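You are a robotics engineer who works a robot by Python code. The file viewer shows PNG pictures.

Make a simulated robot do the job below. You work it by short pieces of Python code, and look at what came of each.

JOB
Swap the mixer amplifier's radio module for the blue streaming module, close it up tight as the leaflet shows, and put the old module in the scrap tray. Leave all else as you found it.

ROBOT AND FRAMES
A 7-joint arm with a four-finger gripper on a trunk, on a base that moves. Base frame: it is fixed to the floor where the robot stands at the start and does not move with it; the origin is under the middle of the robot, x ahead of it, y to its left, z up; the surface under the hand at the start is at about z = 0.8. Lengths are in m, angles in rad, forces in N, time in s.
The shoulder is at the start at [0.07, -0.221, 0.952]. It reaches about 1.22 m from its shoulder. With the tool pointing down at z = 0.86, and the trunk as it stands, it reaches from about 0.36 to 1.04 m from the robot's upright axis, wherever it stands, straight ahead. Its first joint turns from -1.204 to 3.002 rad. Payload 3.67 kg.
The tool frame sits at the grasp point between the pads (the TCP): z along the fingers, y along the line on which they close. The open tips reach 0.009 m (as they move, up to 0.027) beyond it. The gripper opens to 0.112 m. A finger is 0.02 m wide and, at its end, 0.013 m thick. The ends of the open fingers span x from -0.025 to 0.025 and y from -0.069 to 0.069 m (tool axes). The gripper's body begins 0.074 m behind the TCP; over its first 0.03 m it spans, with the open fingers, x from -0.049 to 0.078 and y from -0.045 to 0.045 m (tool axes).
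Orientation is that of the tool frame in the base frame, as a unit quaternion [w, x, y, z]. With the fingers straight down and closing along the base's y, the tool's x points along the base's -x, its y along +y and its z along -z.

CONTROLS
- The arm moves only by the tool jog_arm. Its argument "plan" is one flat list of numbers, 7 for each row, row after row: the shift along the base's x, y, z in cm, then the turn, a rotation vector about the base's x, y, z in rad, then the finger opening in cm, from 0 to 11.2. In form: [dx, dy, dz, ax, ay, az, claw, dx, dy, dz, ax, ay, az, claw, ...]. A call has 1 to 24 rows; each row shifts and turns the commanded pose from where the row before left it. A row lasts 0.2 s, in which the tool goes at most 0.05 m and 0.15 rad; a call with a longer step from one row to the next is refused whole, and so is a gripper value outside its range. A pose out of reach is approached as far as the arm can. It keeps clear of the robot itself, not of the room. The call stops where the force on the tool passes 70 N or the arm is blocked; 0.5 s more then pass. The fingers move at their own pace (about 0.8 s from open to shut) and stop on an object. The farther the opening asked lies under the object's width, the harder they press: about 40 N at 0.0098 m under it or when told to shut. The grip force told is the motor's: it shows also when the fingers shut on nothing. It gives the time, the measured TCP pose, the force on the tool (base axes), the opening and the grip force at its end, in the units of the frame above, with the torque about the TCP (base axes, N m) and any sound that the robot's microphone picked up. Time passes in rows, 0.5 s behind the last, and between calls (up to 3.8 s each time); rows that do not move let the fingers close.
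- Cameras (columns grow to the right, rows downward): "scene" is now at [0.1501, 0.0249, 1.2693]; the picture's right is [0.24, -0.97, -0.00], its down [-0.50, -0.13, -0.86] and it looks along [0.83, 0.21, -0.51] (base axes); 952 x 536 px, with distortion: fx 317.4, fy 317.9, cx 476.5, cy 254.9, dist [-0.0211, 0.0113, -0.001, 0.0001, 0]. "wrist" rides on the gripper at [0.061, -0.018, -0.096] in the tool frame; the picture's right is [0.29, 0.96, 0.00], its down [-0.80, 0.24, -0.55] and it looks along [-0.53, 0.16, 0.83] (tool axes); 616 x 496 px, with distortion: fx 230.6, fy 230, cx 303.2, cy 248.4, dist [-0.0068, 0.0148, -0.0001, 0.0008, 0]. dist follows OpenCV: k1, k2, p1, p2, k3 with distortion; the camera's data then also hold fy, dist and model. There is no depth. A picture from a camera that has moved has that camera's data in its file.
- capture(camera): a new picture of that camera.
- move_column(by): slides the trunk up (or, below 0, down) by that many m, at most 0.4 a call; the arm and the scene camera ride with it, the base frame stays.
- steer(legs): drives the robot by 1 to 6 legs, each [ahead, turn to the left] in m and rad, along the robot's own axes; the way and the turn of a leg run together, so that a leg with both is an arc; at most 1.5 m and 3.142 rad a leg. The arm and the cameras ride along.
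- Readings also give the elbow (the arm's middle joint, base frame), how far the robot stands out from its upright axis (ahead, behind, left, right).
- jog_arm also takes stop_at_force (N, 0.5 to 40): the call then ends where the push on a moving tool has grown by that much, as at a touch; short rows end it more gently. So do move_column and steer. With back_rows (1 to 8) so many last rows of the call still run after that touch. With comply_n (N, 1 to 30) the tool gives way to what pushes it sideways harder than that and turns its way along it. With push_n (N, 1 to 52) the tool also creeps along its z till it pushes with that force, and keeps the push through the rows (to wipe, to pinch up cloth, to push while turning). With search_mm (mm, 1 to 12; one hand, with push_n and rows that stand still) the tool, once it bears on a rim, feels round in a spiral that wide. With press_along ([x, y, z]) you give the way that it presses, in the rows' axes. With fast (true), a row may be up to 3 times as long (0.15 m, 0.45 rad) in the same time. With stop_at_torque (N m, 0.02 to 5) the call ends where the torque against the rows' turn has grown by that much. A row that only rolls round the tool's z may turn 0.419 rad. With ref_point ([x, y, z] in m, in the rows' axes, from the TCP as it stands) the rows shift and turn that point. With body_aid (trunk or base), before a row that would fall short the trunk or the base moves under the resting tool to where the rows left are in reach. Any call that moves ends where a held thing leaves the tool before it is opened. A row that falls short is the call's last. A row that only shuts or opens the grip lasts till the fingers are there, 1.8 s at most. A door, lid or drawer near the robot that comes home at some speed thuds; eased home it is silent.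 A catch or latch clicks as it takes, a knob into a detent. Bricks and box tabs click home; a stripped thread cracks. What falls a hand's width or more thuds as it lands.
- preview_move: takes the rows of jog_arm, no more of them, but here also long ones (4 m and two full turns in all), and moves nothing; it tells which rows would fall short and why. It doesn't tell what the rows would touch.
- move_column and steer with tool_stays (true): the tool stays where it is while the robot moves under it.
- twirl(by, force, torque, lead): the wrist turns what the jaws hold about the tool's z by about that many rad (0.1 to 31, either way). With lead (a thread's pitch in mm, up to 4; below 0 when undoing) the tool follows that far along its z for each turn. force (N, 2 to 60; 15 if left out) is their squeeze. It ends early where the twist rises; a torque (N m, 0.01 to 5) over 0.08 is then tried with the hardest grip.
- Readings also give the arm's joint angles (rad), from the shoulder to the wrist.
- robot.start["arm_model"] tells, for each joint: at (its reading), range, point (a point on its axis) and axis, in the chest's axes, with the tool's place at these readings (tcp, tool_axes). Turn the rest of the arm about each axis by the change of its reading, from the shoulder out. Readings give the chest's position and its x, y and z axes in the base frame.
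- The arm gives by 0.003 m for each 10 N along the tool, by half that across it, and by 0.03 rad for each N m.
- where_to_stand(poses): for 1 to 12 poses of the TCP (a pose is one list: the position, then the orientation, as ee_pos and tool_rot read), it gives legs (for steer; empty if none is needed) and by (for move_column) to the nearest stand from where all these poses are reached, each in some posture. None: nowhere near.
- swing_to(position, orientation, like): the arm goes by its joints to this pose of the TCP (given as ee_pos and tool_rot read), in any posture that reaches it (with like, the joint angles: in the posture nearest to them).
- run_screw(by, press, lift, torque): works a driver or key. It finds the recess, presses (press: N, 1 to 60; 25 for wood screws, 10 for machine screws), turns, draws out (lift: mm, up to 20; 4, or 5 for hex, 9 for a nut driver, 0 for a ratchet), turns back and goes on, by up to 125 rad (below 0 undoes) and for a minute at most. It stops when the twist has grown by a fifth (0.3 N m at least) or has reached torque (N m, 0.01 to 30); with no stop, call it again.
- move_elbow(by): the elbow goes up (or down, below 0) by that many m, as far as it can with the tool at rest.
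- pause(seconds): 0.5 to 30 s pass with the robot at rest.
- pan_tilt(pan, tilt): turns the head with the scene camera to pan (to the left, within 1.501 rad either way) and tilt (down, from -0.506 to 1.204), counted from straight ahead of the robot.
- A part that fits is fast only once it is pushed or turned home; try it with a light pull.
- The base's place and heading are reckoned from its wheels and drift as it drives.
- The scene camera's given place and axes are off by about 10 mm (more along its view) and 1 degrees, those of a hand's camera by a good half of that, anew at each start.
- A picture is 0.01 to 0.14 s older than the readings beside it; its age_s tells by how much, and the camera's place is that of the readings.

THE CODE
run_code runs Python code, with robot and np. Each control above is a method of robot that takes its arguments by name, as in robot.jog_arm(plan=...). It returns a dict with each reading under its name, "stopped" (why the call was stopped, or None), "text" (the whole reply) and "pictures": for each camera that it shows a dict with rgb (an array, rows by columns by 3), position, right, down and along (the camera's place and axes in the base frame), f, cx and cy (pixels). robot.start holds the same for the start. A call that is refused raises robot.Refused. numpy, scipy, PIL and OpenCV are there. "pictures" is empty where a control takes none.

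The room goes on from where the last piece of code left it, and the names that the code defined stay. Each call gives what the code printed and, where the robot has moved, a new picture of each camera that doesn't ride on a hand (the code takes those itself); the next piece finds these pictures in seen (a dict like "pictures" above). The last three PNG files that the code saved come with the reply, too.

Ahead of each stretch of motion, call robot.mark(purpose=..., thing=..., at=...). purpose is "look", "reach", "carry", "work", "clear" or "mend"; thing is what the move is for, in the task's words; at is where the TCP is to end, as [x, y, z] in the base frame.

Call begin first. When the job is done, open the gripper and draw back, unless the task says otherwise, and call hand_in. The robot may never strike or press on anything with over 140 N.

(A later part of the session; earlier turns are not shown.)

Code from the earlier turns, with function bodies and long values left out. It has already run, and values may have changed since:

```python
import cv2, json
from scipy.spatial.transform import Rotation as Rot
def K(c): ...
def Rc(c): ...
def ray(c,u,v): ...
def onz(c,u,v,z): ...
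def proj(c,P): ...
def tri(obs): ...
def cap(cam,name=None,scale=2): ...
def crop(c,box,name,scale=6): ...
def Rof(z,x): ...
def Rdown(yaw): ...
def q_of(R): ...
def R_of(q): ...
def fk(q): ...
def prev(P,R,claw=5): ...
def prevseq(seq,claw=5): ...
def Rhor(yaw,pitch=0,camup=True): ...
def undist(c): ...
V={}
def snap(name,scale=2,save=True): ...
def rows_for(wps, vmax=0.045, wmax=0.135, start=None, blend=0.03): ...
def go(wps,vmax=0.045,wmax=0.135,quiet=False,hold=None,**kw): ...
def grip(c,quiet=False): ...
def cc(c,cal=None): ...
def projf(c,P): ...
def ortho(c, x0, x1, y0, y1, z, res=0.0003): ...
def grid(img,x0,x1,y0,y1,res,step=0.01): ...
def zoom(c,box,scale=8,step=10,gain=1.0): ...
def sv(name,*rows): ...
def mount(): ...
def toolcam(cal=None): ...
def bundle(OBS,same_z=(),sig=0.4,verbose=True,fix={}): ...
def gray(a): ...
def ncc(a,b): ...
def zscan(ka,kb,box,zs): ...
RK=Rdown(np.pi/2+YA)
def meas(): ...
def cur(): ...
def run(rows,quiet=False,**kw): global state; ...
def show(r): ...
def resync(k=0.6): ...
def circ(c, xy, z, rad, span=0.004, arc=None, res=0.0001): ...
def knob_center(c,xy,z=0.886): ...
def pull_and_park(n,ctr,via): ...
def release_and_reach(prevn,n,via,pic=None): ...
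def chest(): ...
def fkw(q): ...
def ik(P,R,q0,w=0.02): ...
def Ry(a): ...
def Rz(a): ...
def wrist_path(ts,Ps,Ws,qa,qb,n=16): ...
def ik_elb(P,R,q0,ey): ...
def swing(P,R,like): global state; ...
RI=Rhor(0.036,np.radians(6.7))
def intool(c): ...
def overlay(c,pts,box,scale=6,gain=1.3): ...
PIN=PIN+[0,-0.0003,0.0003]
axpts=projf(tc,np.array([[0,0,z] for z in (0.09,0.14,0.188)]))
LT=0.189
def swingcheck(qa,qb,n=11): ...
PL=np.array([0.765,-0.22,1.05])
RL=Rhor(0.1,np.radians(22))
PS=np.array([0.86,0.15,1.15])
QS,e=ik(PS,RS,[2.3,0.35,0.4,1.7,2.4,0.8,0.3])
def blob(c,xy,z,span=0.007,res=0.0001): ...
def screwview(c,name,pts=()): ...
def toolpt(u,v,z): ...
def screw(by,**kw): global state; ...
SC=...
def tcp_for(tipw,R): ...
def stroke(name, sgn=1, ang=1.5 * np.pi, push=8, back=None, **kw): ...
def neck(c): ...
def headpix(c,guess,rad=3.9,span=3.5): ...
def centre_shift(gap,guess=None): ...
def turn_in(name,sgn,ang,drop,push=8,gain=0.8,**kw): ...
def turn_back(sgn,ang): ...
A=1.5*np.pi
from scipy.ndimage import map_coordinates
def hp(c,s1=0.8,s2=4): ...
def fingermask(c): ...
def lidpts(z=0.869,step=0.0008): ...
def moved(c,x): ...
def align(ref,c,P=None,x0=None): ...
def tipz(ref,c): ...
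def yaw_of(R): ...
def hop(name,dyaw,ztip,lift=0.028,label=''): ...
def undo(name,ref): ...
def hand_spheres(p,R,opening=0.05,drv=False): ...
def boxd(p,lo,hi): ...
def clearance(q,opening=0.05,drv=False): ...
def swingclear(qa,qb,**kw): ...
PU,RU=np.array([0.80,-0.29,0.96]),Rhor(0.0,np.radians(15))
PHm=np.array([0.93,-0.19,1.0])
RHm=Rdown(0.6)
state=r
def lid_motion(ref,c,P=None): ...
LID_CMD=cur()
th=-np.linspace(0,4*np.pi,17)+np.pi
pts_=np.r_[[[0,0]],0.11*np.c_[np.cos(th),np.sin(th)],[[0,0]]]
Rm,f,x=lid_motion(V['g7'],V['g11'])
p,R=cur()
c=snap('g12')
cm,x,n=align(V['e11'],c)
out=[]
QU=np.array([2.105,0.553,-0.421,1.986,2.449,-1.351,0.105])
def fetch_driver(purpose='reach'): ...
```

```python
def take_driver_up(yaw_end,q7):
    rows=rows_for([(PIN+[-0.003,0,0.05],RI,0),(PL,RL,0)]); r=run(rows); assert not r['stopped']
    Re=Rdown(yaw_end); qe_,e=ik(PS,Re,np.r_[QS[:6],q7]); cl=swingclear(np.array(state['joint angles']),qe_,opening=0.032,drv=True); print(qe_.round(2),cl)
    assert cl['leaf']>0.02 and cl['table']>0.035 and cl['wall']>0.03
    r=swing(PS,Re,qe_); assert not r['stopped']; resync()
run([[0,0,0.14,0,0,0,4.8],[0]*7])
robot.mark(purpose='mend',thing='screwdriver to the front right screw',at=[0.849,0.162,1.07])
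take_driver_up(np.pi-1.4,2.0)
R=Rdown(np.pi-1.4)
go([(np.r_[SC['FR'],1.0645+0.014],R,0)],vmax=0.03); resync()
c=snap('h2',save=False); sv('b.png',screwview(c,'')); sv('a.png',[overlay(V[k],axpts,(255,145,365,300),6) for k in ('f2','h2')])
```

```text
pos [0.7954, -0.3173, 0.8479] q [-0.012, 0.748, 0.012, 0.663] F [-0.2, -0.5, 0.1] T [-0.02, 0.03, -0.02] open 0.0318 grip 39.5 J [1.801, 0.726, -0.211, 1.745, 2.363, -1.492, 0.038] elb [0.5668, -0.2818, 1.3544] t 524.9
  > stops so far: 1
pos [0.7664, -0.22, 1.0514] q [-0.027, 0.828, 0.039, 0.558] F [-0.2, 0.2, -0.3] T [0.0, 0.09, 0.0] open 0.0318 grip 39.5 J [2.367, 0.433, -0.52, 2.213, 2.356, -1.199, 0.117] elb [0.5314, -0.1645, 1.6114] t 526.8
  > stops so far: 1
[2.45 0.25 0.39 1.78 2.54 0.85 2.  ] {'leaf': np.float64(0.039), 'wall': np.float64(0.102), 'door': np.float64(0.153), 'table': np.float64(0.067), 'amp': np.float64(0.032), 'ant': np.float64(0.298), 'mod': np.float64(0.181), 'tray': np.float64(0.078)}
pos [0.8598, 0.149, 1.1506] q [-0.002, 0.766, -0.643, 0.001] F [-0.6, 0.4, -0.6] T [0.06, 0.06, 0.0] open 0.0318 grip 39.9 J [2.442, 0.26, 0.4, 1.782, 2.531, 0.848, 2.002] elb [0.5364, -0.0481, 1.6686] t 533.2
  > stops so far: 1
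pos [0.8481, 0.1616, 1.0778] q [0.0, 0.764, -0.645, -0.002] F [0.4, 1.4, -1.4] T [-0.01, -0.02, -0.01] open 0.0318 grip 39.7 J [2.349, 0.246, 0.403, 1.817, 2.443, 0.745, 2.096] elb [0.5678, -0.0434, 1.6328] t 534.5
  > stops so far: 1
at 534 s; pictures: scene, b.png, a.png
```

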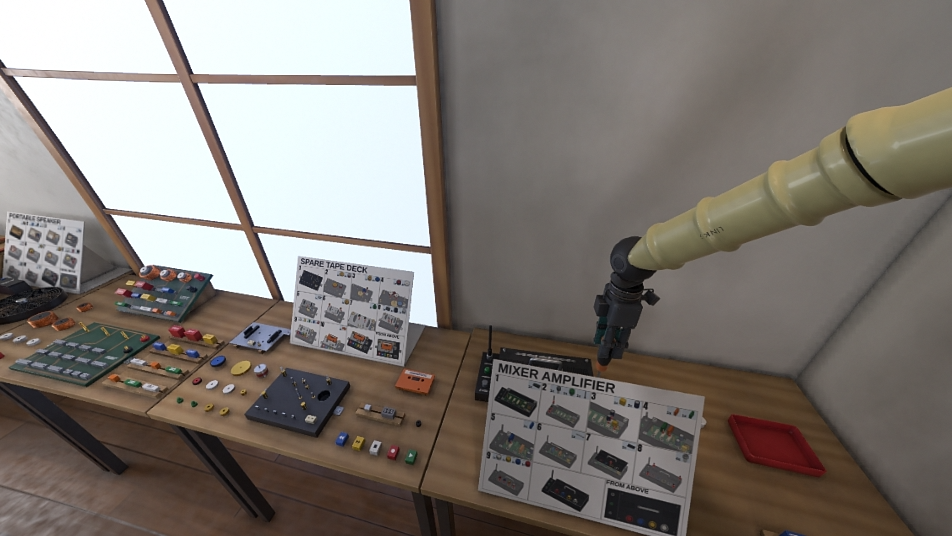

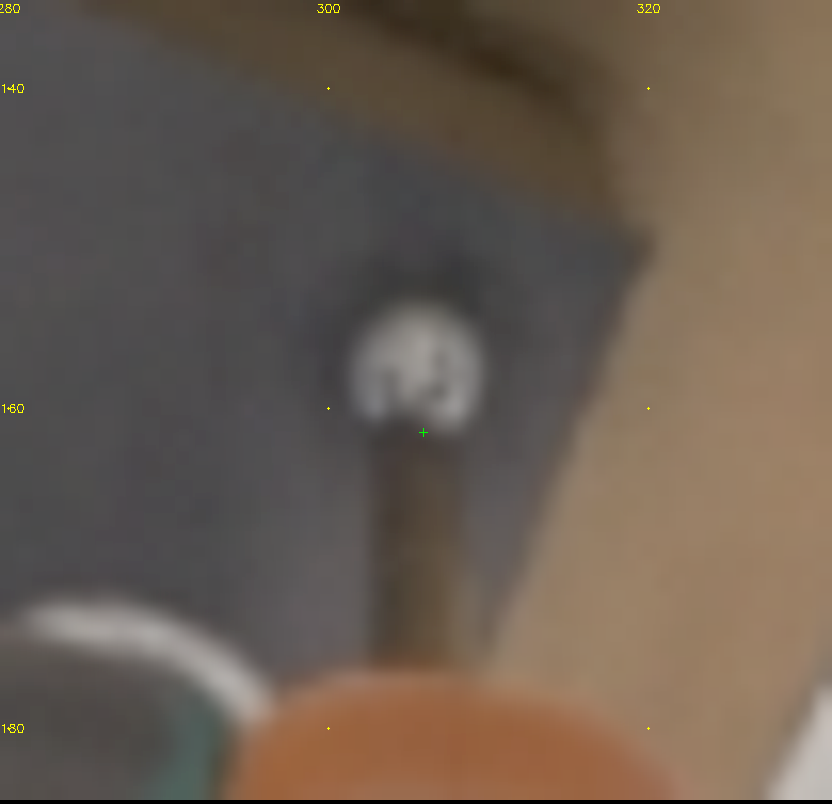

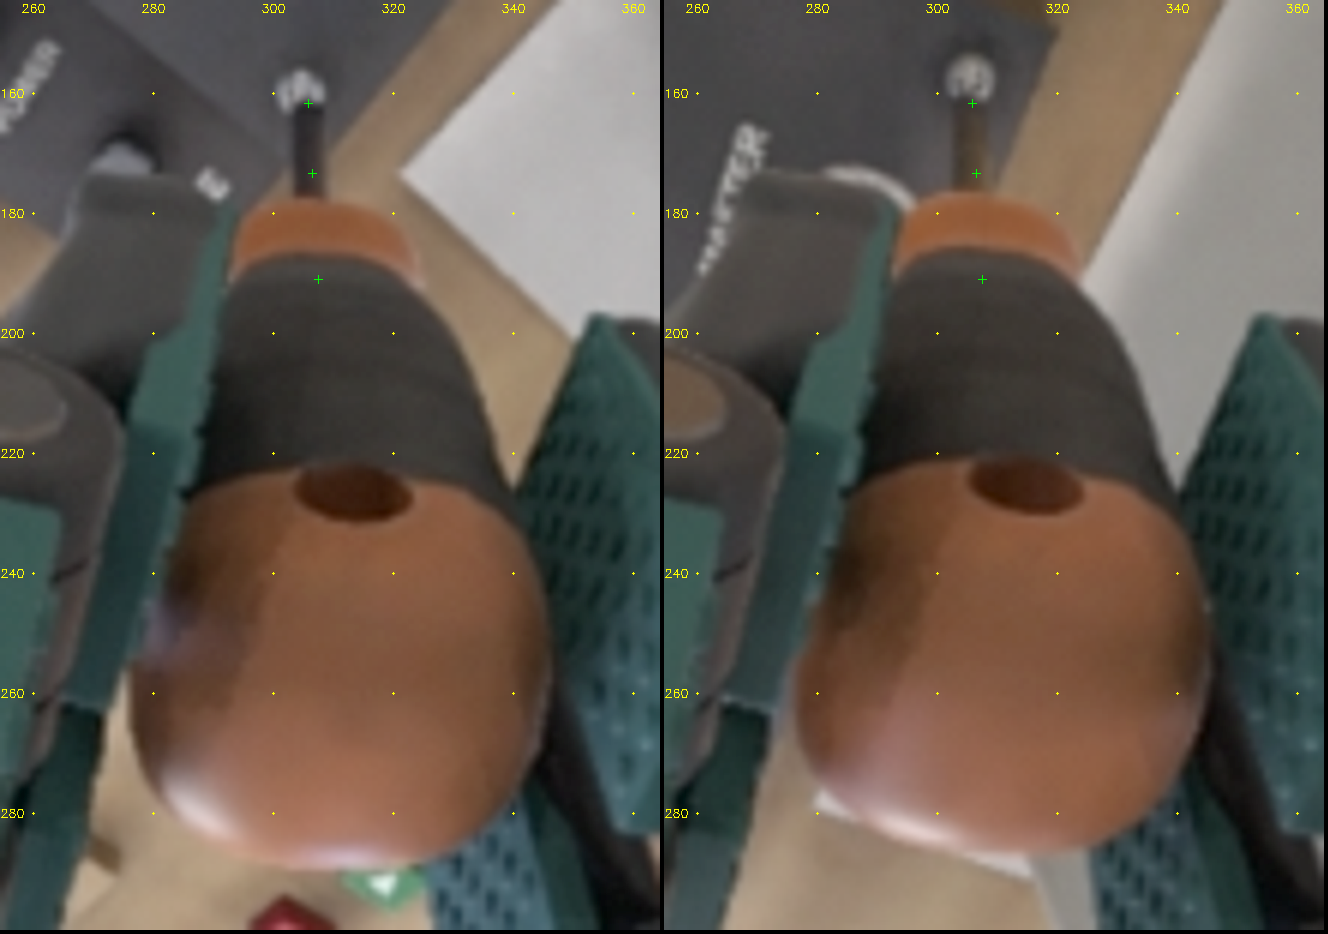

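```python
TPIX=np.array([305.4,160.6]); ZS=1.0650
def backoff(name,nmax=3):
    robot.mark(purpose='mend',thing='%s lid screw (back it off again)'%name,at=list(SC[name])+[ZS])
    gap=meas()[0][2]-ZS; d,h=centre_shift(gap); assert np.linalg.norm(d)<0.005
    run([[d[0]*100,d[1]*100,-(gap-0.005)*100,0,0,0,0]],True)
    d,h=centre_shift(0.005); d*=0.8
    r=run([[d[0]*100,d[1]*100,-0.15,0,0,0,0],[0,0,-0.45,0,0,0,0]],True)
    c=snap(name+'_in',save=False); z0=tipz(V['e11'],c)[0][2]; print(name,'corr',d,'in',r['ee_pos'],r['wrist_force'],'tip z %.2f'%(z0*1000))
    r=run([[0,0,0,0,0,A/12,0]]*12,True,push_n=8)
    c=snap(name+'_out',save=False); t=tipz(V['e11'],c)[0]; print('   end',r['ee_pos'],r['wrist_force'],r['joint angles'][6],'seat px',headpix(c,TPIX),'tip',np.round(t*1000,2),r['stopped'])
    return t[2]
z1=backoff('FR')
turn_back(1,A); r=turn_in('FR',1,A,0.007); print(np.round(tipz(V['e11'],V['seat'])[0]*1000,2))
sv('b.png',screwview(V['seat'],''))
```

```text
FR corr [ 0.0007 -0.0003] in [0.8476, 0.1598, 1.0662] [-1.0, -0.3, 2.6] tip z 879.73
   end [0.8482, 0.1598, 1.0625] [-0.3, 0.0, 6.0] -2.251 seat px [304.9 161.6] tip [851.48 163.3  872.5 ] None
FR 1 corr mm [-0.7  1.3] in z 1.0662 [-0.1, 0.0, 11.4] | end z 1.0634 fk 1.0638 F [-1.1, -1.1, 7.4] Tz 0.0 j7 -2.248 elbz 1.4475 seat px [304.8 162. ] None
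[851.1  163.2  871.75]
at 548 s; pictures: scene, b.png
```

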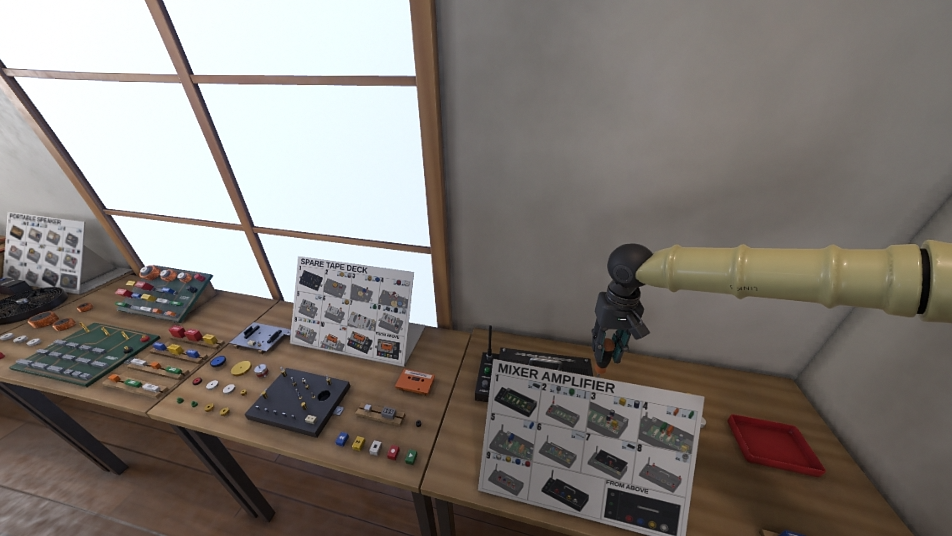

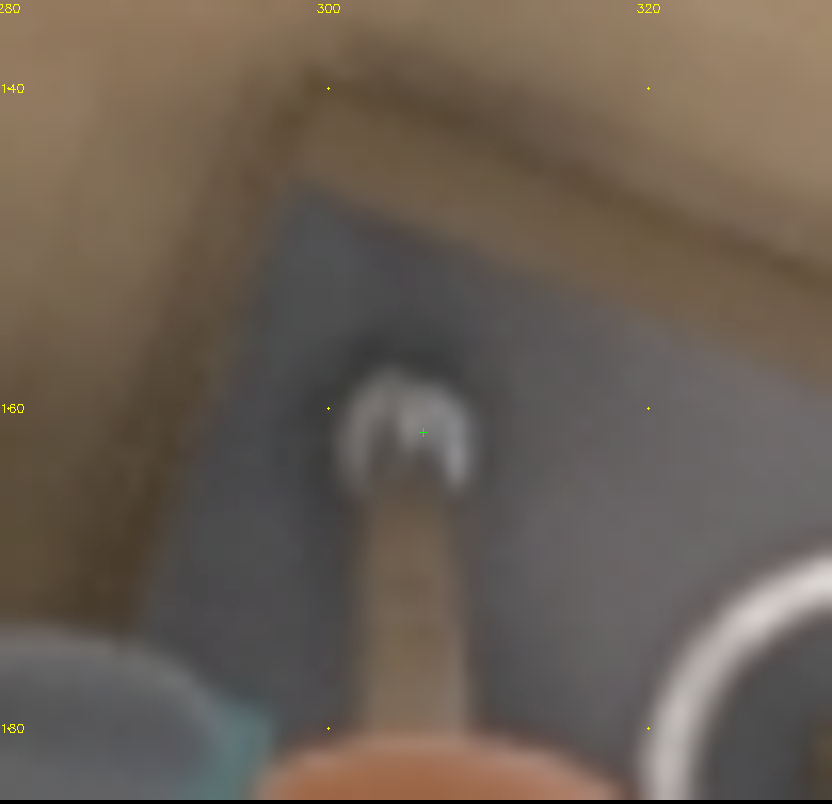

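```python
show(state)
sv('a.png',[overlay(V[k],axpts,(255,145,375,310),4) for k in ('h2','FR_out','seat')])
```

```text
pos [0.848, 0.1617, 1.0634] q [0.0, -0.084, 0.996, -0.003] F [-1.1, -1.1, 7.4] T [-0.32, 0.02, 0.0] open 0.0298 grip 38.6 J [1.955, 0.637, 1.025, 1.817, 1.806, 1.211, -2.248] elb [0.5956, -0.2126, 1.4475] t 548.0
  > stops so far: 1
at 548 s; pictures: a.png
```

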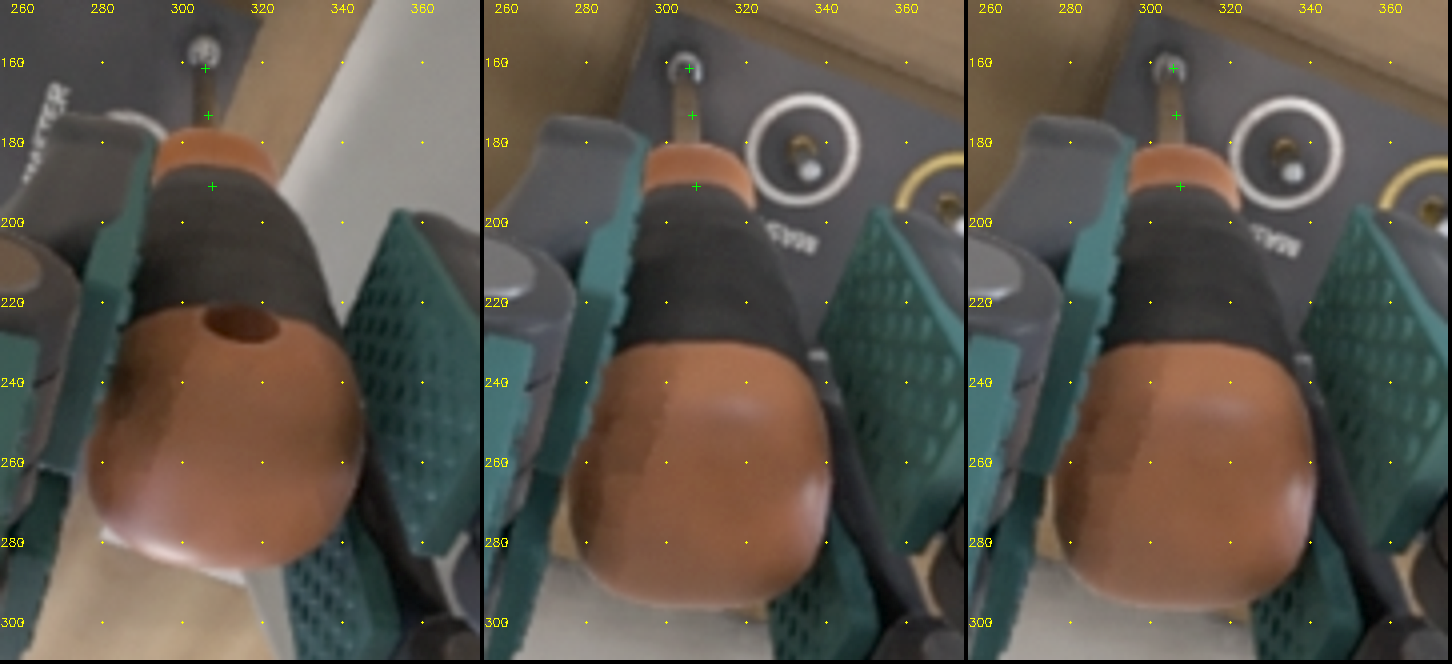

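```python
TPIX=np.array([304.9,161.8]); ZS=1.0628
turn_back(1,A); c=snap('h3',save=False)
r=turn_in('FR',1,A,0.007,stop_at_torque=0.12); print(np.round(tipz(V['e11'],V['seat'])[0]*1000,2)); show(state)
sv('b.png',[screwview(V['h3'],''),screwview(V['seat'],'')])
```

```text
FR 2 corr mm [ 0.2 -0.8] in z 1.0664 [-1.5, 0.3, 10.7] | end z 1.0662 fk 1.0666 F [-0.2, -0.9, 8.9] Tz 0.02 j7 -2.248 elbz 1.4437 seat px [305.4 160. ] None
[852.64 162.84 874.44]
pos [0.8498, 0.1614, 1.0662] q [0.002, -0.084, 0.996, -0.001] F [-0.2, -0.9, 8.9] T [-0.37, 0.0, 0.02] open 0.0298 grip 38.2 J [1.95, 0.642, 1.035, 1.815, 1.801, 1.216, -2.248] elb [0.5928, -0.2136, 1.4437] t 556.1
  > stops so far: 1
at 556 s; pictures: scene, b.png
```

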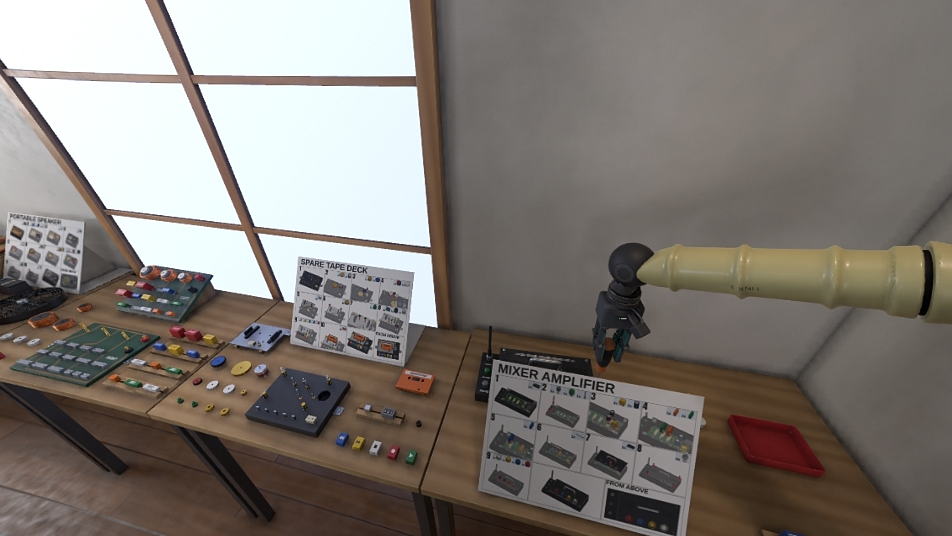

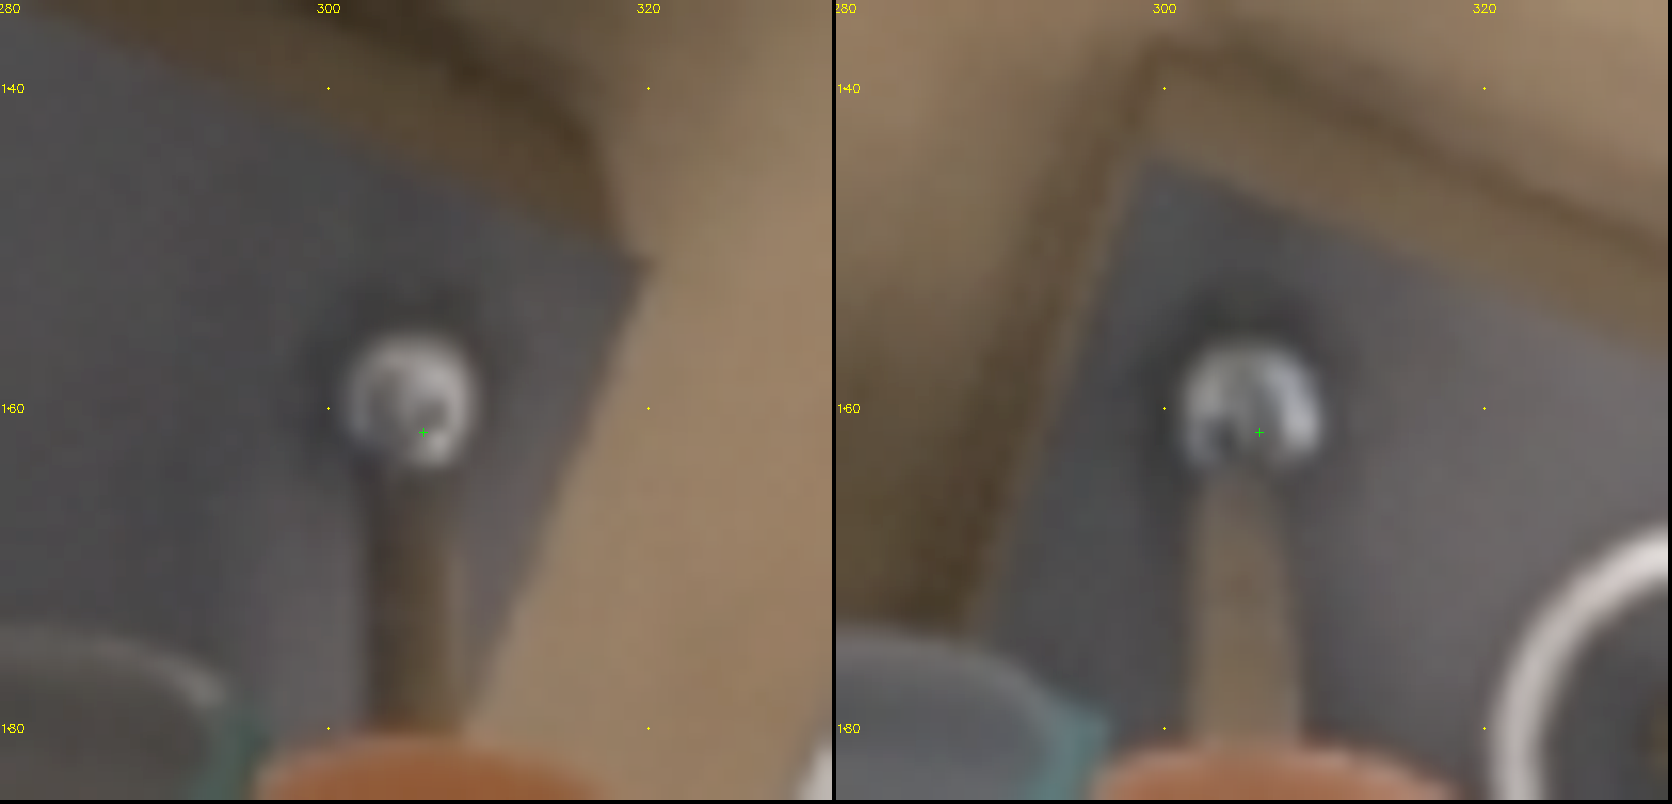

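```python
TPIX=np.array([304.8,163.3])
r=run([[0,0,0.55,0,0,0,0],[0]*7]+[[0,0,0,0,0,-A/12,0]]*12,True); c=snap('h4',save=False); print(state['ee_pos'])
gap=meas()[0][2]-ZS
r=turn_in('FR',1,A,gap+0.001,gain=1.0,stop_at_torque=0.12); print(np.round(tipz(V['e11'],V['seat'])[0]*1000,2)); show(state)
sv('b.png',[screwview(V['h4'],''),screwview(V['seat'],'')])
```

```text
[0.8489, 0.161, 1.0681]
FR 3 corr mm [ 0.3 -3.5] in z 1.0623 [-0.7, 0.0, 5.3] | end z 1.0625 fk 1.0633 F [1.8, 1.4, 6.9] Tz -0.02 j7 -2.253 elbz 1.4426 seat px [305.6 160.1] None
[853.06 162.76 870.97]
pos [0.8485, 0.1575, 1.0625] q [0.003, -0.082, 0.997, 0.006] F [1.8, 1.4, 6.9] T [0.24, -0.27, -0.02] open 0.0298 grip 38.5 J [1.943, 0.654, 1.038, 1.819, 1.799, 1.208, -2.253] elb [0.5914, -0.22, 1.4426] t 564.2
  > stops so far: 1
at 564 s; pictures: scene, b.png
```

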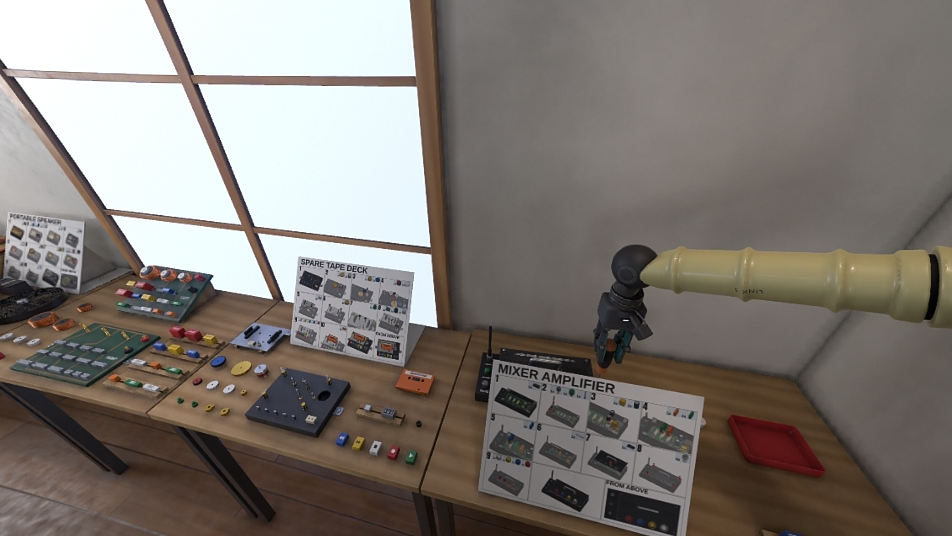

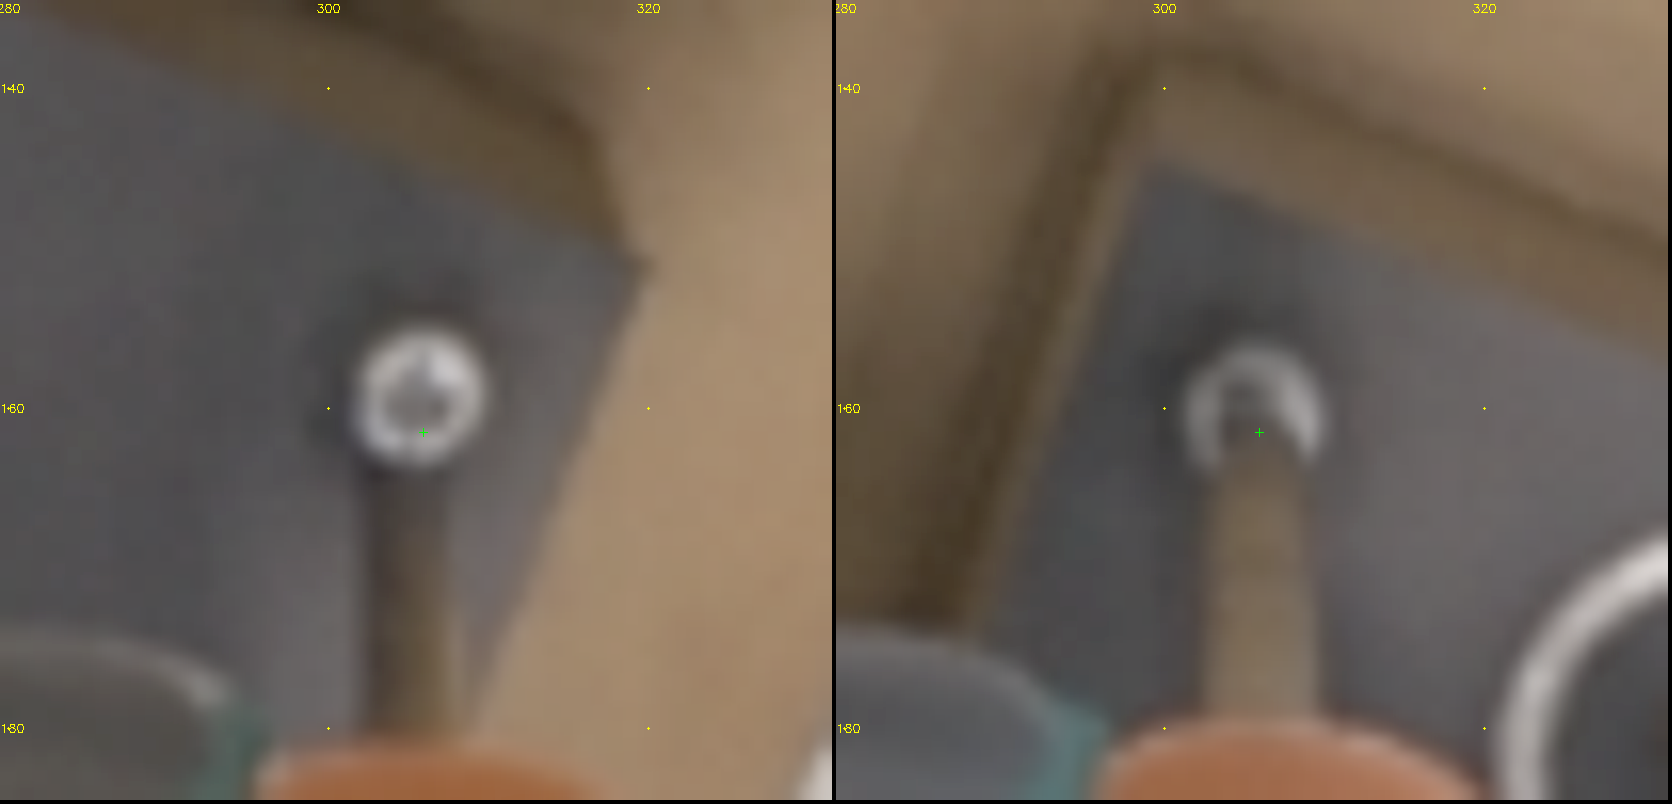

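```python
V['FRs3']=V['seat']
def chroma(c):
    a=c['rgb'].astype(np.float32); return cv2.GaussianBlur((a[...,0]-a[...,2])/(a.sum(-1)+30),(0,0),0.6)
def collar(c):
    # sub-pixel arc between orange collar and dark grip: returns its apex (u,v)
    g=cv2.GaussianBlur(c['rgb'][...,0].astype(np.float32),(0,0),0.5); ch=chroma(c); us=np.arange(297,319); vs=[]
    for u in us:
        vv=np.arange(182,200,0.1); pr=map_coordinates(g,[vv,np.full_like(vv,u)],order=3); d=-np.gradient(pr); k=np.argmax(d)
        w=np.clip(d[max(k-12,0):k+13],0,None)**2; vs.append((vv[max(k-12,0):k+13]*w).sum()/w.sum())
    pf=np.polyfit(us-308,vs,2); u0=-pf[1]/(2*pf[0]); return np.array([308+u0,np.polyval(pf,u0)])
for k in ('e9','e10','e11','e12','BR7','BR8','BR9','BL3','BL7','FL1','FL7','e8','e5','FR_out','FRs3'): print(k,collar(V[k]).round(2),headpix(V[k],(301,167) if k in('e8','e5') else (305.5,161.5)))
for k in ('h2','h3','h4'): print(k,collar(V[k]).round(2))
```

```text
e9 [306.52 186.64] [305.7 161.7]
e10 [306.57 186.67] [306. 162.]
e11 [306.6 186.7] [305.8 162.1]
e12 [306.6  186.82] [305.8 162.6]
BR7 [306.63 186.74] [305.8 162. ]
BR8 [306.69 186.65] [305.8 161.6]
BR9 [306.72 186.74] [305.8 161.9]
BL3 [306.76 186.52] [305.9 161.8]
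BL7 [306.74 186.53] [305.7 161.5]
FL1 [306.85 186.44] [306.  160.6]
FL7 [306.98 186.56] [305.7 161.2]
e8 [304.31 188.67] [301.  167.2]
e5 [304.36 188.66] [301.  166.9]
FR_out [305.9  190.04] [304.9 161.6]
FRs3 [306.28 189.88] [305.6 160.1]
h2 [305.43 185.62]
h3 [305.89 190.27]
h4 [305.69 190.45]
at 564 s; pictures: none, as the robot has not moved
```

```python
COL=[np.array([306.1,189.95]),np.array([305.2,161.0])]
def centre_shift(gap,guess=None):
    global TPIX
    c=snap('tmp',save=False); TPIX=COL[1]+(collar(c)-COL[0])*[2.1,2.6]; TP=toolpt(*TPIX,LT)
    g=projf(toolcam(),TP+[0,0,gap]) if guess is None else guess
    h=headpix(c,g); d=meas()[1]@(toolpt(*h,LT+gap)-TP); return d[:2],h
def backoff(name):
    robot.mark(purpose='mend',thing='%s lid screw (back it off again)'%name,at=list(SC[name])+[ZS])
    gap=meas()[0][2]-ZS; d,h=centre_shift(gap); assert np.linalg.norm(d)<0.0055
    run([[d[0]*100,d[1]*100,-(gap-0.0065)*100,0,0,0,0]],True)
    d,h=centre_shift(0.0065); d*=0.8
    r=run([[d[0]*100,d[1]*100,-0.15,0,0,0,0],[0,0,-0.58,0,0,0,0]],True)
    print(name,'TPIX',TPIX,'corr',d,'in',r['ee_pos'],r['wrist_force'])
    r=run([[0,0,0,0,0,0.2,0]]*4+[[0,0,0,0,0,(A-0.8)/10,0]]*10,True,push_n=8,stop_at_torque=0.2)
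    c=snap(name+'_out',save=False); t=tipz(V['e11'],c)[0]; print('   end',r['ee_pos'],r['wrist_force'],r['torque'],r['joint angles'][6],'seat px',headpix(c,TPIX),collar(c),'tip',np.round(t*1000,2),r['stopped'])
    return r
r=hop('BR',-A-0.05,ZS-LT+0.014,label='back right'); r=backoff('BR')
sv('b.png',[screwview(V['tmp'],''),screwview(V['BR_out'],'')])
```

```text
pos [0.9708, 0.1711, 1.078] q [0.001, 0.748, -0.663, 0.001] F [0.0, -0.1, -0.7] T [0.02, 0.04, -0.05] open 0.0298 grip 38.5 J [2.173, 0.222, 0.483, 1.456, 2.471, 0.925, 2.026] elb [0.6228, -0.0277, 1.5657] t 568.4
  > stops so far: 1
BR TPIX [305.7398 160.8475] corr [-0.     -0.0002] in [0.9724, 0.1729, 1.0612] [0.3, -0.5, 4.4]
!! stopped in row 3: the torque grew by the amount asked; the commanded pose is now the measured one []
   end [0.9731, 0.1745, 1.0628] [0.6, -0.7, -0.3] [-0.27, -0.06, 0.01] 1.84 seat px [306.7398 160.8475] [306.4513 189.4053] tip [969.75 170.93 891.19] stopped in row 3: the torque grew by the amount asked; the commanded pose is now the measured one
at 571 s; pictures: scene, b.png
```

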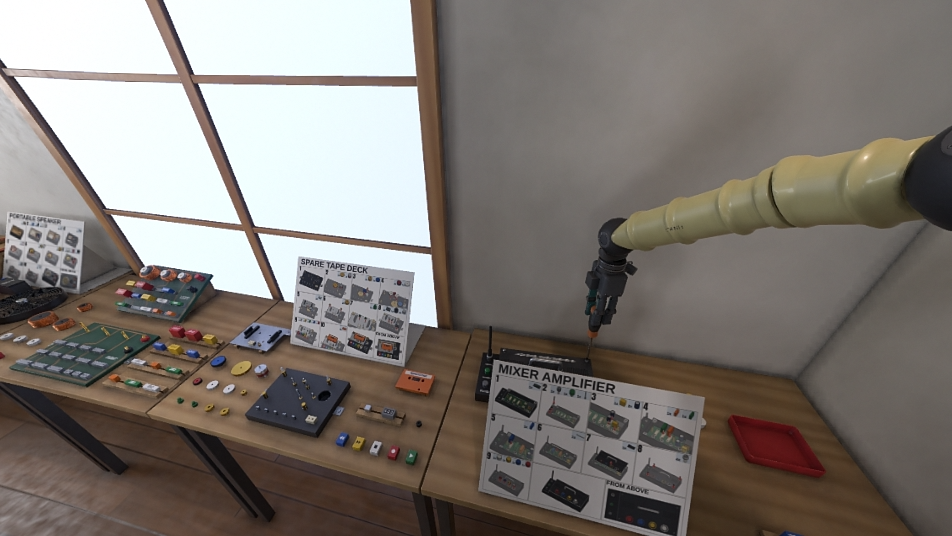

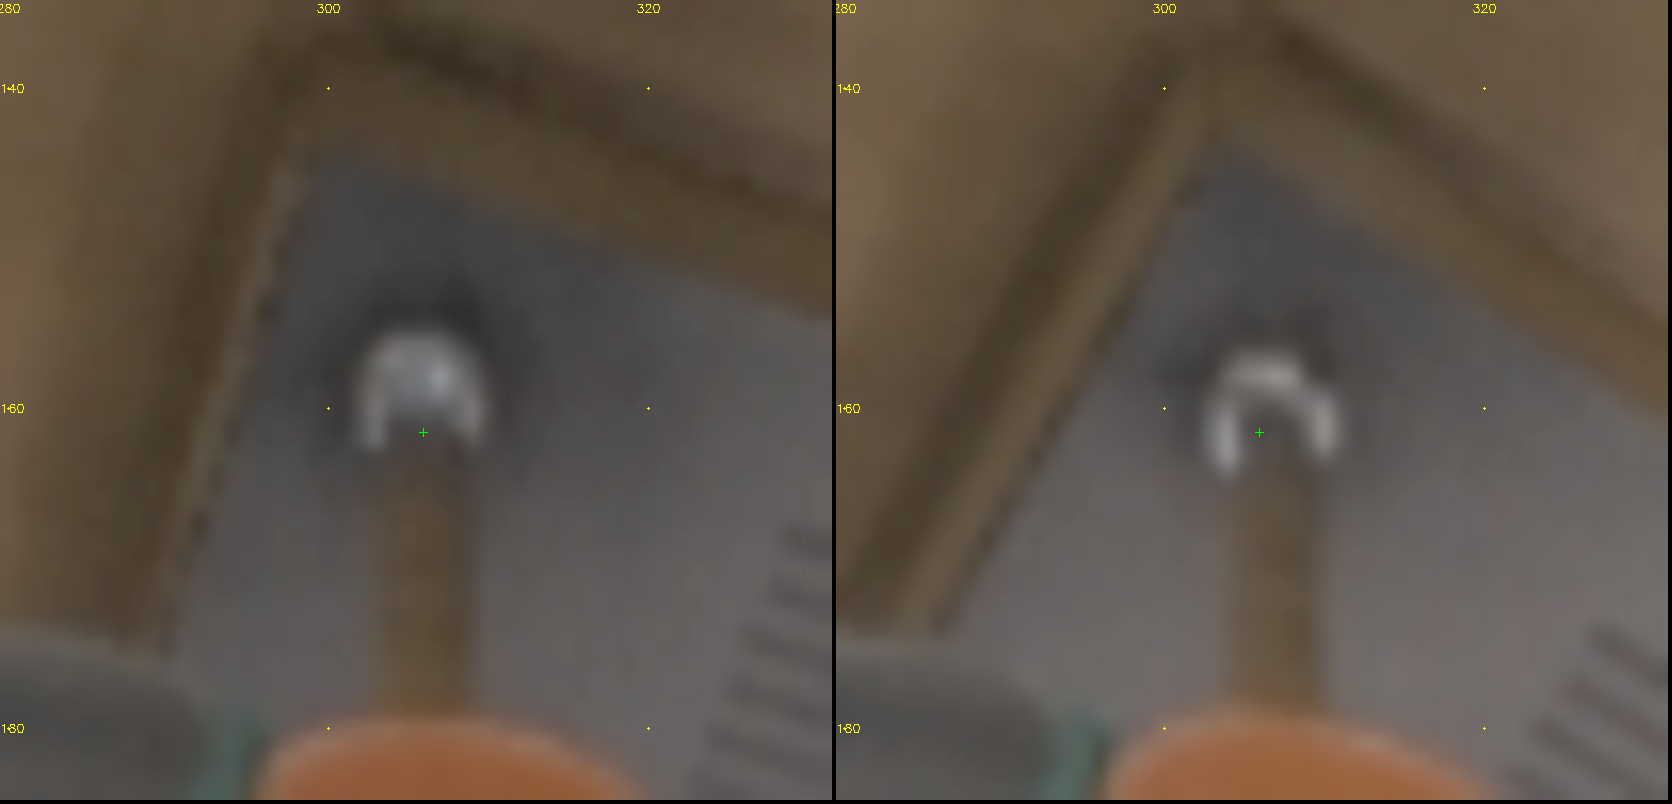

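```python
run([[0]*7]*2,True,push_n=10)
for i in range(8):
    r=run([[0,0,0,0,0,0.15,0]],True,push_n=10,stop_at_torque=0.7)
    print(i,r['ee_pos'],'F',r['wrist_force'],'T',r['torque'],'j7',r['joint angles'][6],r['opening'],r['stopped'])
    if r['stopped']: break
    if i>=3 and abs(r['torque'][2])<0.07: break
c=snap('h5',save=False); sv('a.png',[overlay(V[k],axpts,(255,145,375,310),5) for k in ('BR_out','h5')])
```

```text
0 [0.973, 0.1745, 1.0628] F [-0.5, 0.1, 9.1] T [-0.03, 0.1, -0.08] j7 1.716 0.0297 None
1 [0.9731, 0.1742, 1.0628] F [-1.8, 0.0, 8.1] T [0.11, 0.17, -0.54] j7 1.595 0.0289 None
2 [0.9724, 0.1737, 1.0635] F [0.3, -0.3, 8.0] T [-0.09, 0.15, -1.23] j7 1.485 0.0296 None
3 [0.9728, 0.174, 1.0632] F [-0.2, 0.2, 8.8] T [-0.07, 0.08, -1.11] j7 1.349 0.0315 None
4 [0.9728, 0.1732, 1.063] F [0.4, -0.5, 6.5] T [-0.04, -0.03, -0.73] j7 1.204 0.0315 None
5 [0.9731, 0.1735, 1.062] F [0.1, 0.4, 9.5] T [-0.07, 0.06, -0.76] j7 1.072 0.0315 None
6 [0.9733, 0.1734, 1.0616] F [-0.9, -0.6, 7.5] T [-0.14, 0.11, -0.99] j7 0.934 0.0318 None
7 [0.9729, 0.1738, 1.0614] F [-0.7, -1.3, 7.1] T [-0.11, -0.09, -0.56] j7 0.792 0.0315 None
at 577 s; pictures: scene, a.png
```

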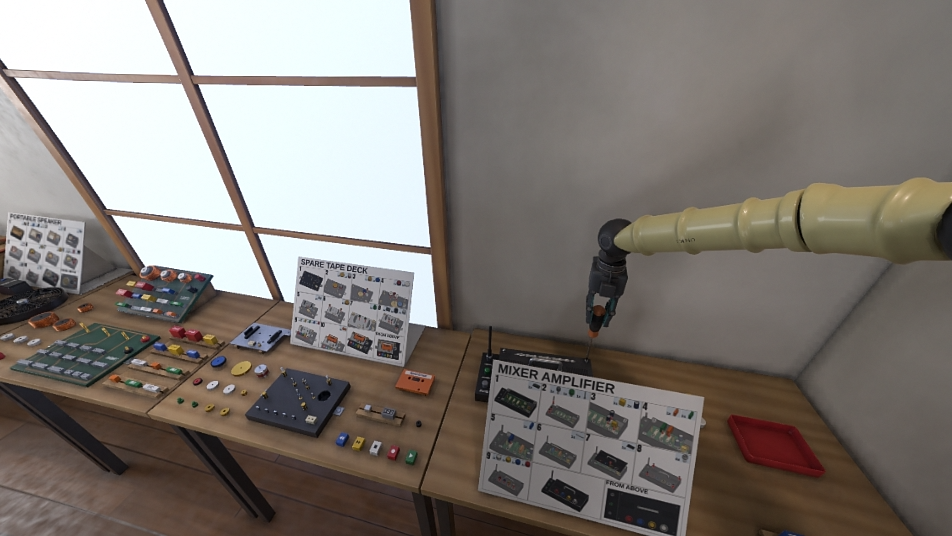

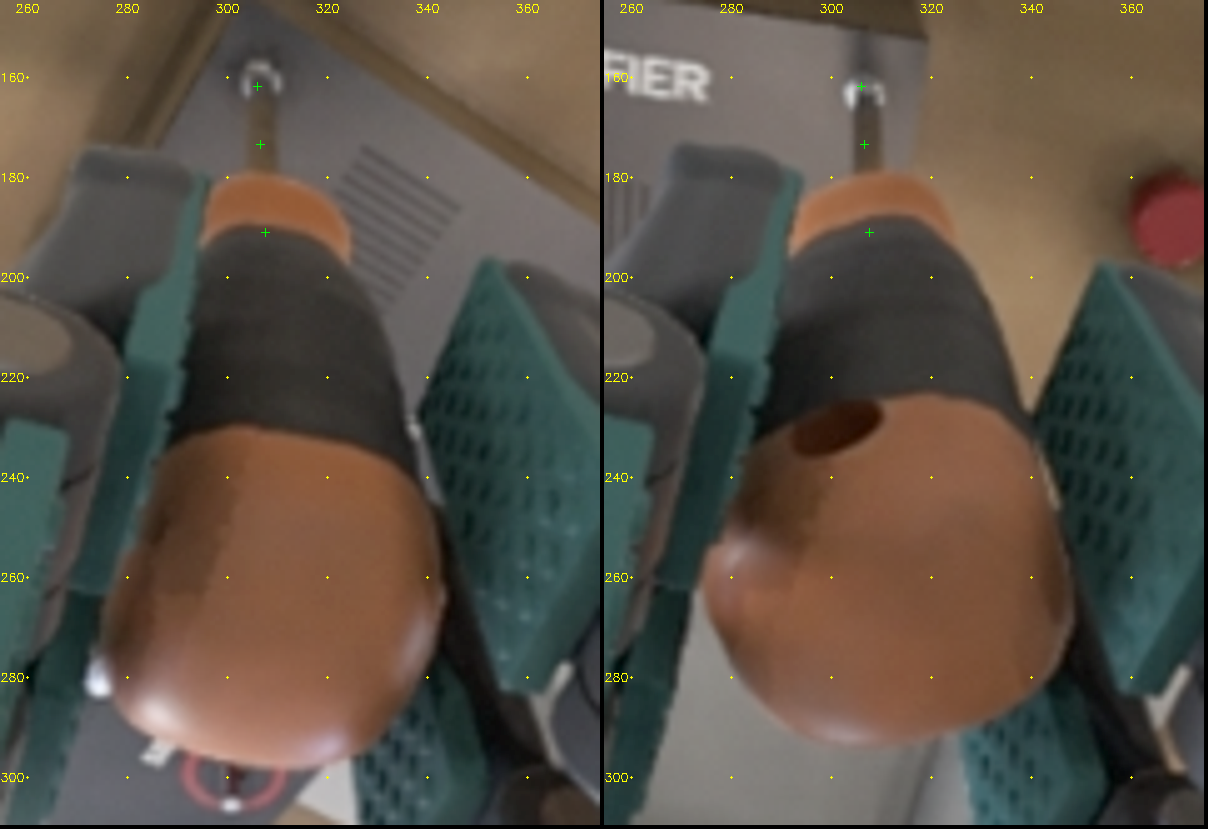

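```python
r=run([[0,0,0,0,0,-0.1,0]],True,push_n=8); print(r['torque'],r['joint angles'][6])
r=run([[0,0,0,0,0,-0.2,0]]*7,True,push_n=8,stop_at_torque=0.25); print(r['ee_pos'],r['wrist_force'],r['torque'],r['joint angles'][6],r['stopped'])
if not r['stopped']:
    r=run([[0,0,0,0,0,0.2,0]]*16,True,push_n=8,stop_at_torque=0.25); print(r['ee_pos'],r['wrist_force'],r['torque'],r['joint angles'][6],r['stopped'])
c=snap('h6',save=False); sv('a.png',[overlay(V[k],axpts,(255,145,375,310),5) for k in ('h5','h6')])
```

```text
[-0.02, 0.0, 0.0] 0.859
[0.9737, 0.1753, 1.0609] [1.0, -0.8, 8.4] [-0.11, -0.11, 0.0] 2.128 None
[0.9719, 0.1729, 1.061] [-1.1, -2.0, 8.0] [-0.36, 0.14, -0.03] -0.846 None
at 583 s; pictures: scene, a.png
```

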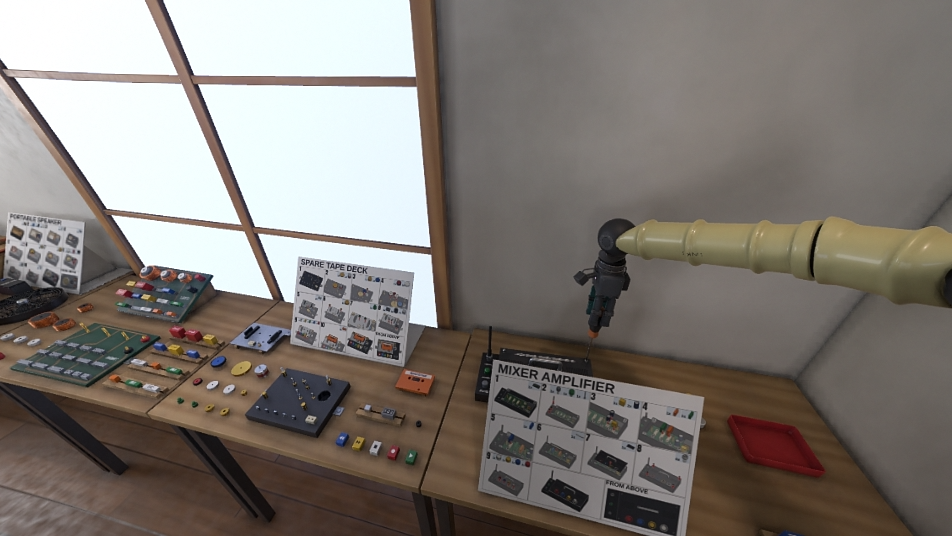

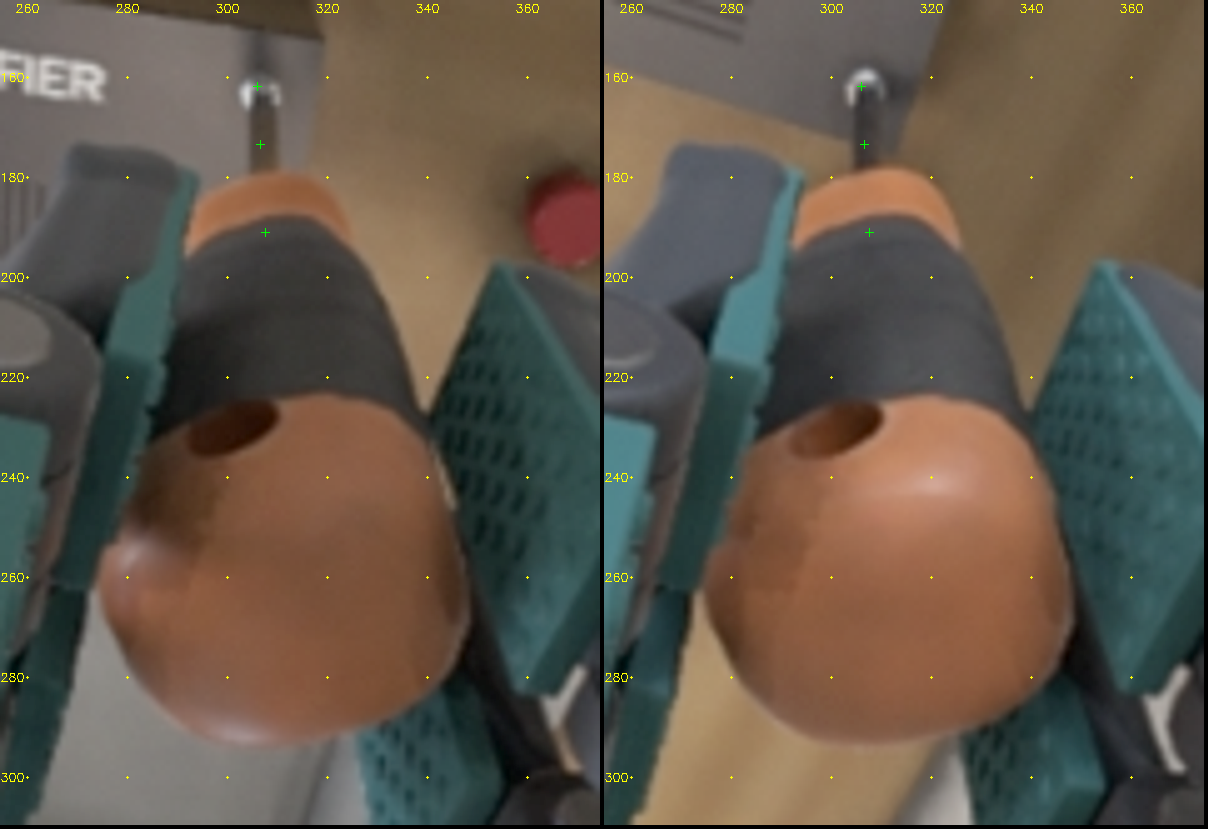

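```python
def recal(c):
    global TPIX
    h=headpix(c,TPIX); COL[:]=[collar(c),h]; TPIX=h.copy(); print('recal',COL)
TPIX=np.array([306.8,162.0]); recal(V['h6']); ZS=1.0612
def inout(name):
    robot.mark(purpose='mend',thing='%s lid screw (free it again)'%name,at=list(SC[name])+[ZS])
    gap=meas()[0][2]-ZS; d,h=centre_shift(gap); assert np.linalg.norm(d)<0.0055
    run([[d[0]*100,d[1]*100,-(gap-0.0065)*100,0,0,0,0]],True)
    d,h=centre_shift(0.0065); d*=0.8
    r=run([[d[0]*100,d[1]*100,-0.15,0,0,0,0],[0,0,-0.58,0,0,0,0]],True)
    print(name,'TPIX',TPIX,'corr',d,'in',r['ee_pos'],r['wrist_force'],r['joint angles'][6])
    r=run([[0,0,0,0,0,-0.3,0]]*8,True,push_n=8,stop_at_torque=0.25); print('  cw',r['ee_pos'],r['wrist_force'],r['torque'],r['joint angles'][6],r['stopped'])
    if r['stopped']: return r
    r=run([[0,0,0,0,0,0.35,0]]*12,True,push_n=8,stop_at_torque=0.25)
    c=snap(name+'_out',save=False); print('  ccw',r['ee_pos'],r['wrist_force'],r['torque'],r['joint angles'][6],'seat px',headpix(c,TPIX),collar(c),r['stopped'])
    return r
r=hop('BL',-0.3,ZS-LT+0.014,label='back left'); r=inout('BL')
sv('b.png',[screwview(V['tmp'],''),screwview(V['BL_out'],'')])
```

```text
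recal [array([312.1263, 187.3125]), array([306.9, 162.5])]
pos [0.9504, 0.4153, 1.0747] q [0.001, 0.77, 0.638, 0.001] F [0.2, -0.3, -0.2] T [-0.02, 0.04, 0.0] open 0.0313 grip 38.5 J [1.88, 0.117, 1.054, 1.292, 2.019, 1.222, -0.358] elb [0.6836, 0.0397, 1.4455] t 586.6
  > stops so far: 1
BL TPIX [307.0761 162.5277] corr [0.0003 0.0005] in [0.9459, 0.4161, 1.0624] [1.4, 0.6, 4.3] -0.346
  cw [0.9465, 0.4162, 1.0615] [1.9, 0.1, 6.1] [0.0, -0.39, -0.02] 1.916 None
  ccw [0.9471, 0.4158, 1.06] [0.7, -1.9, 7.6] [-0.3, -0.34, -0.01] -2.091 seat px [306.8761 162.0277] [311.9543 187.0744] None
at 594 s; pictures: scene, b.png
```

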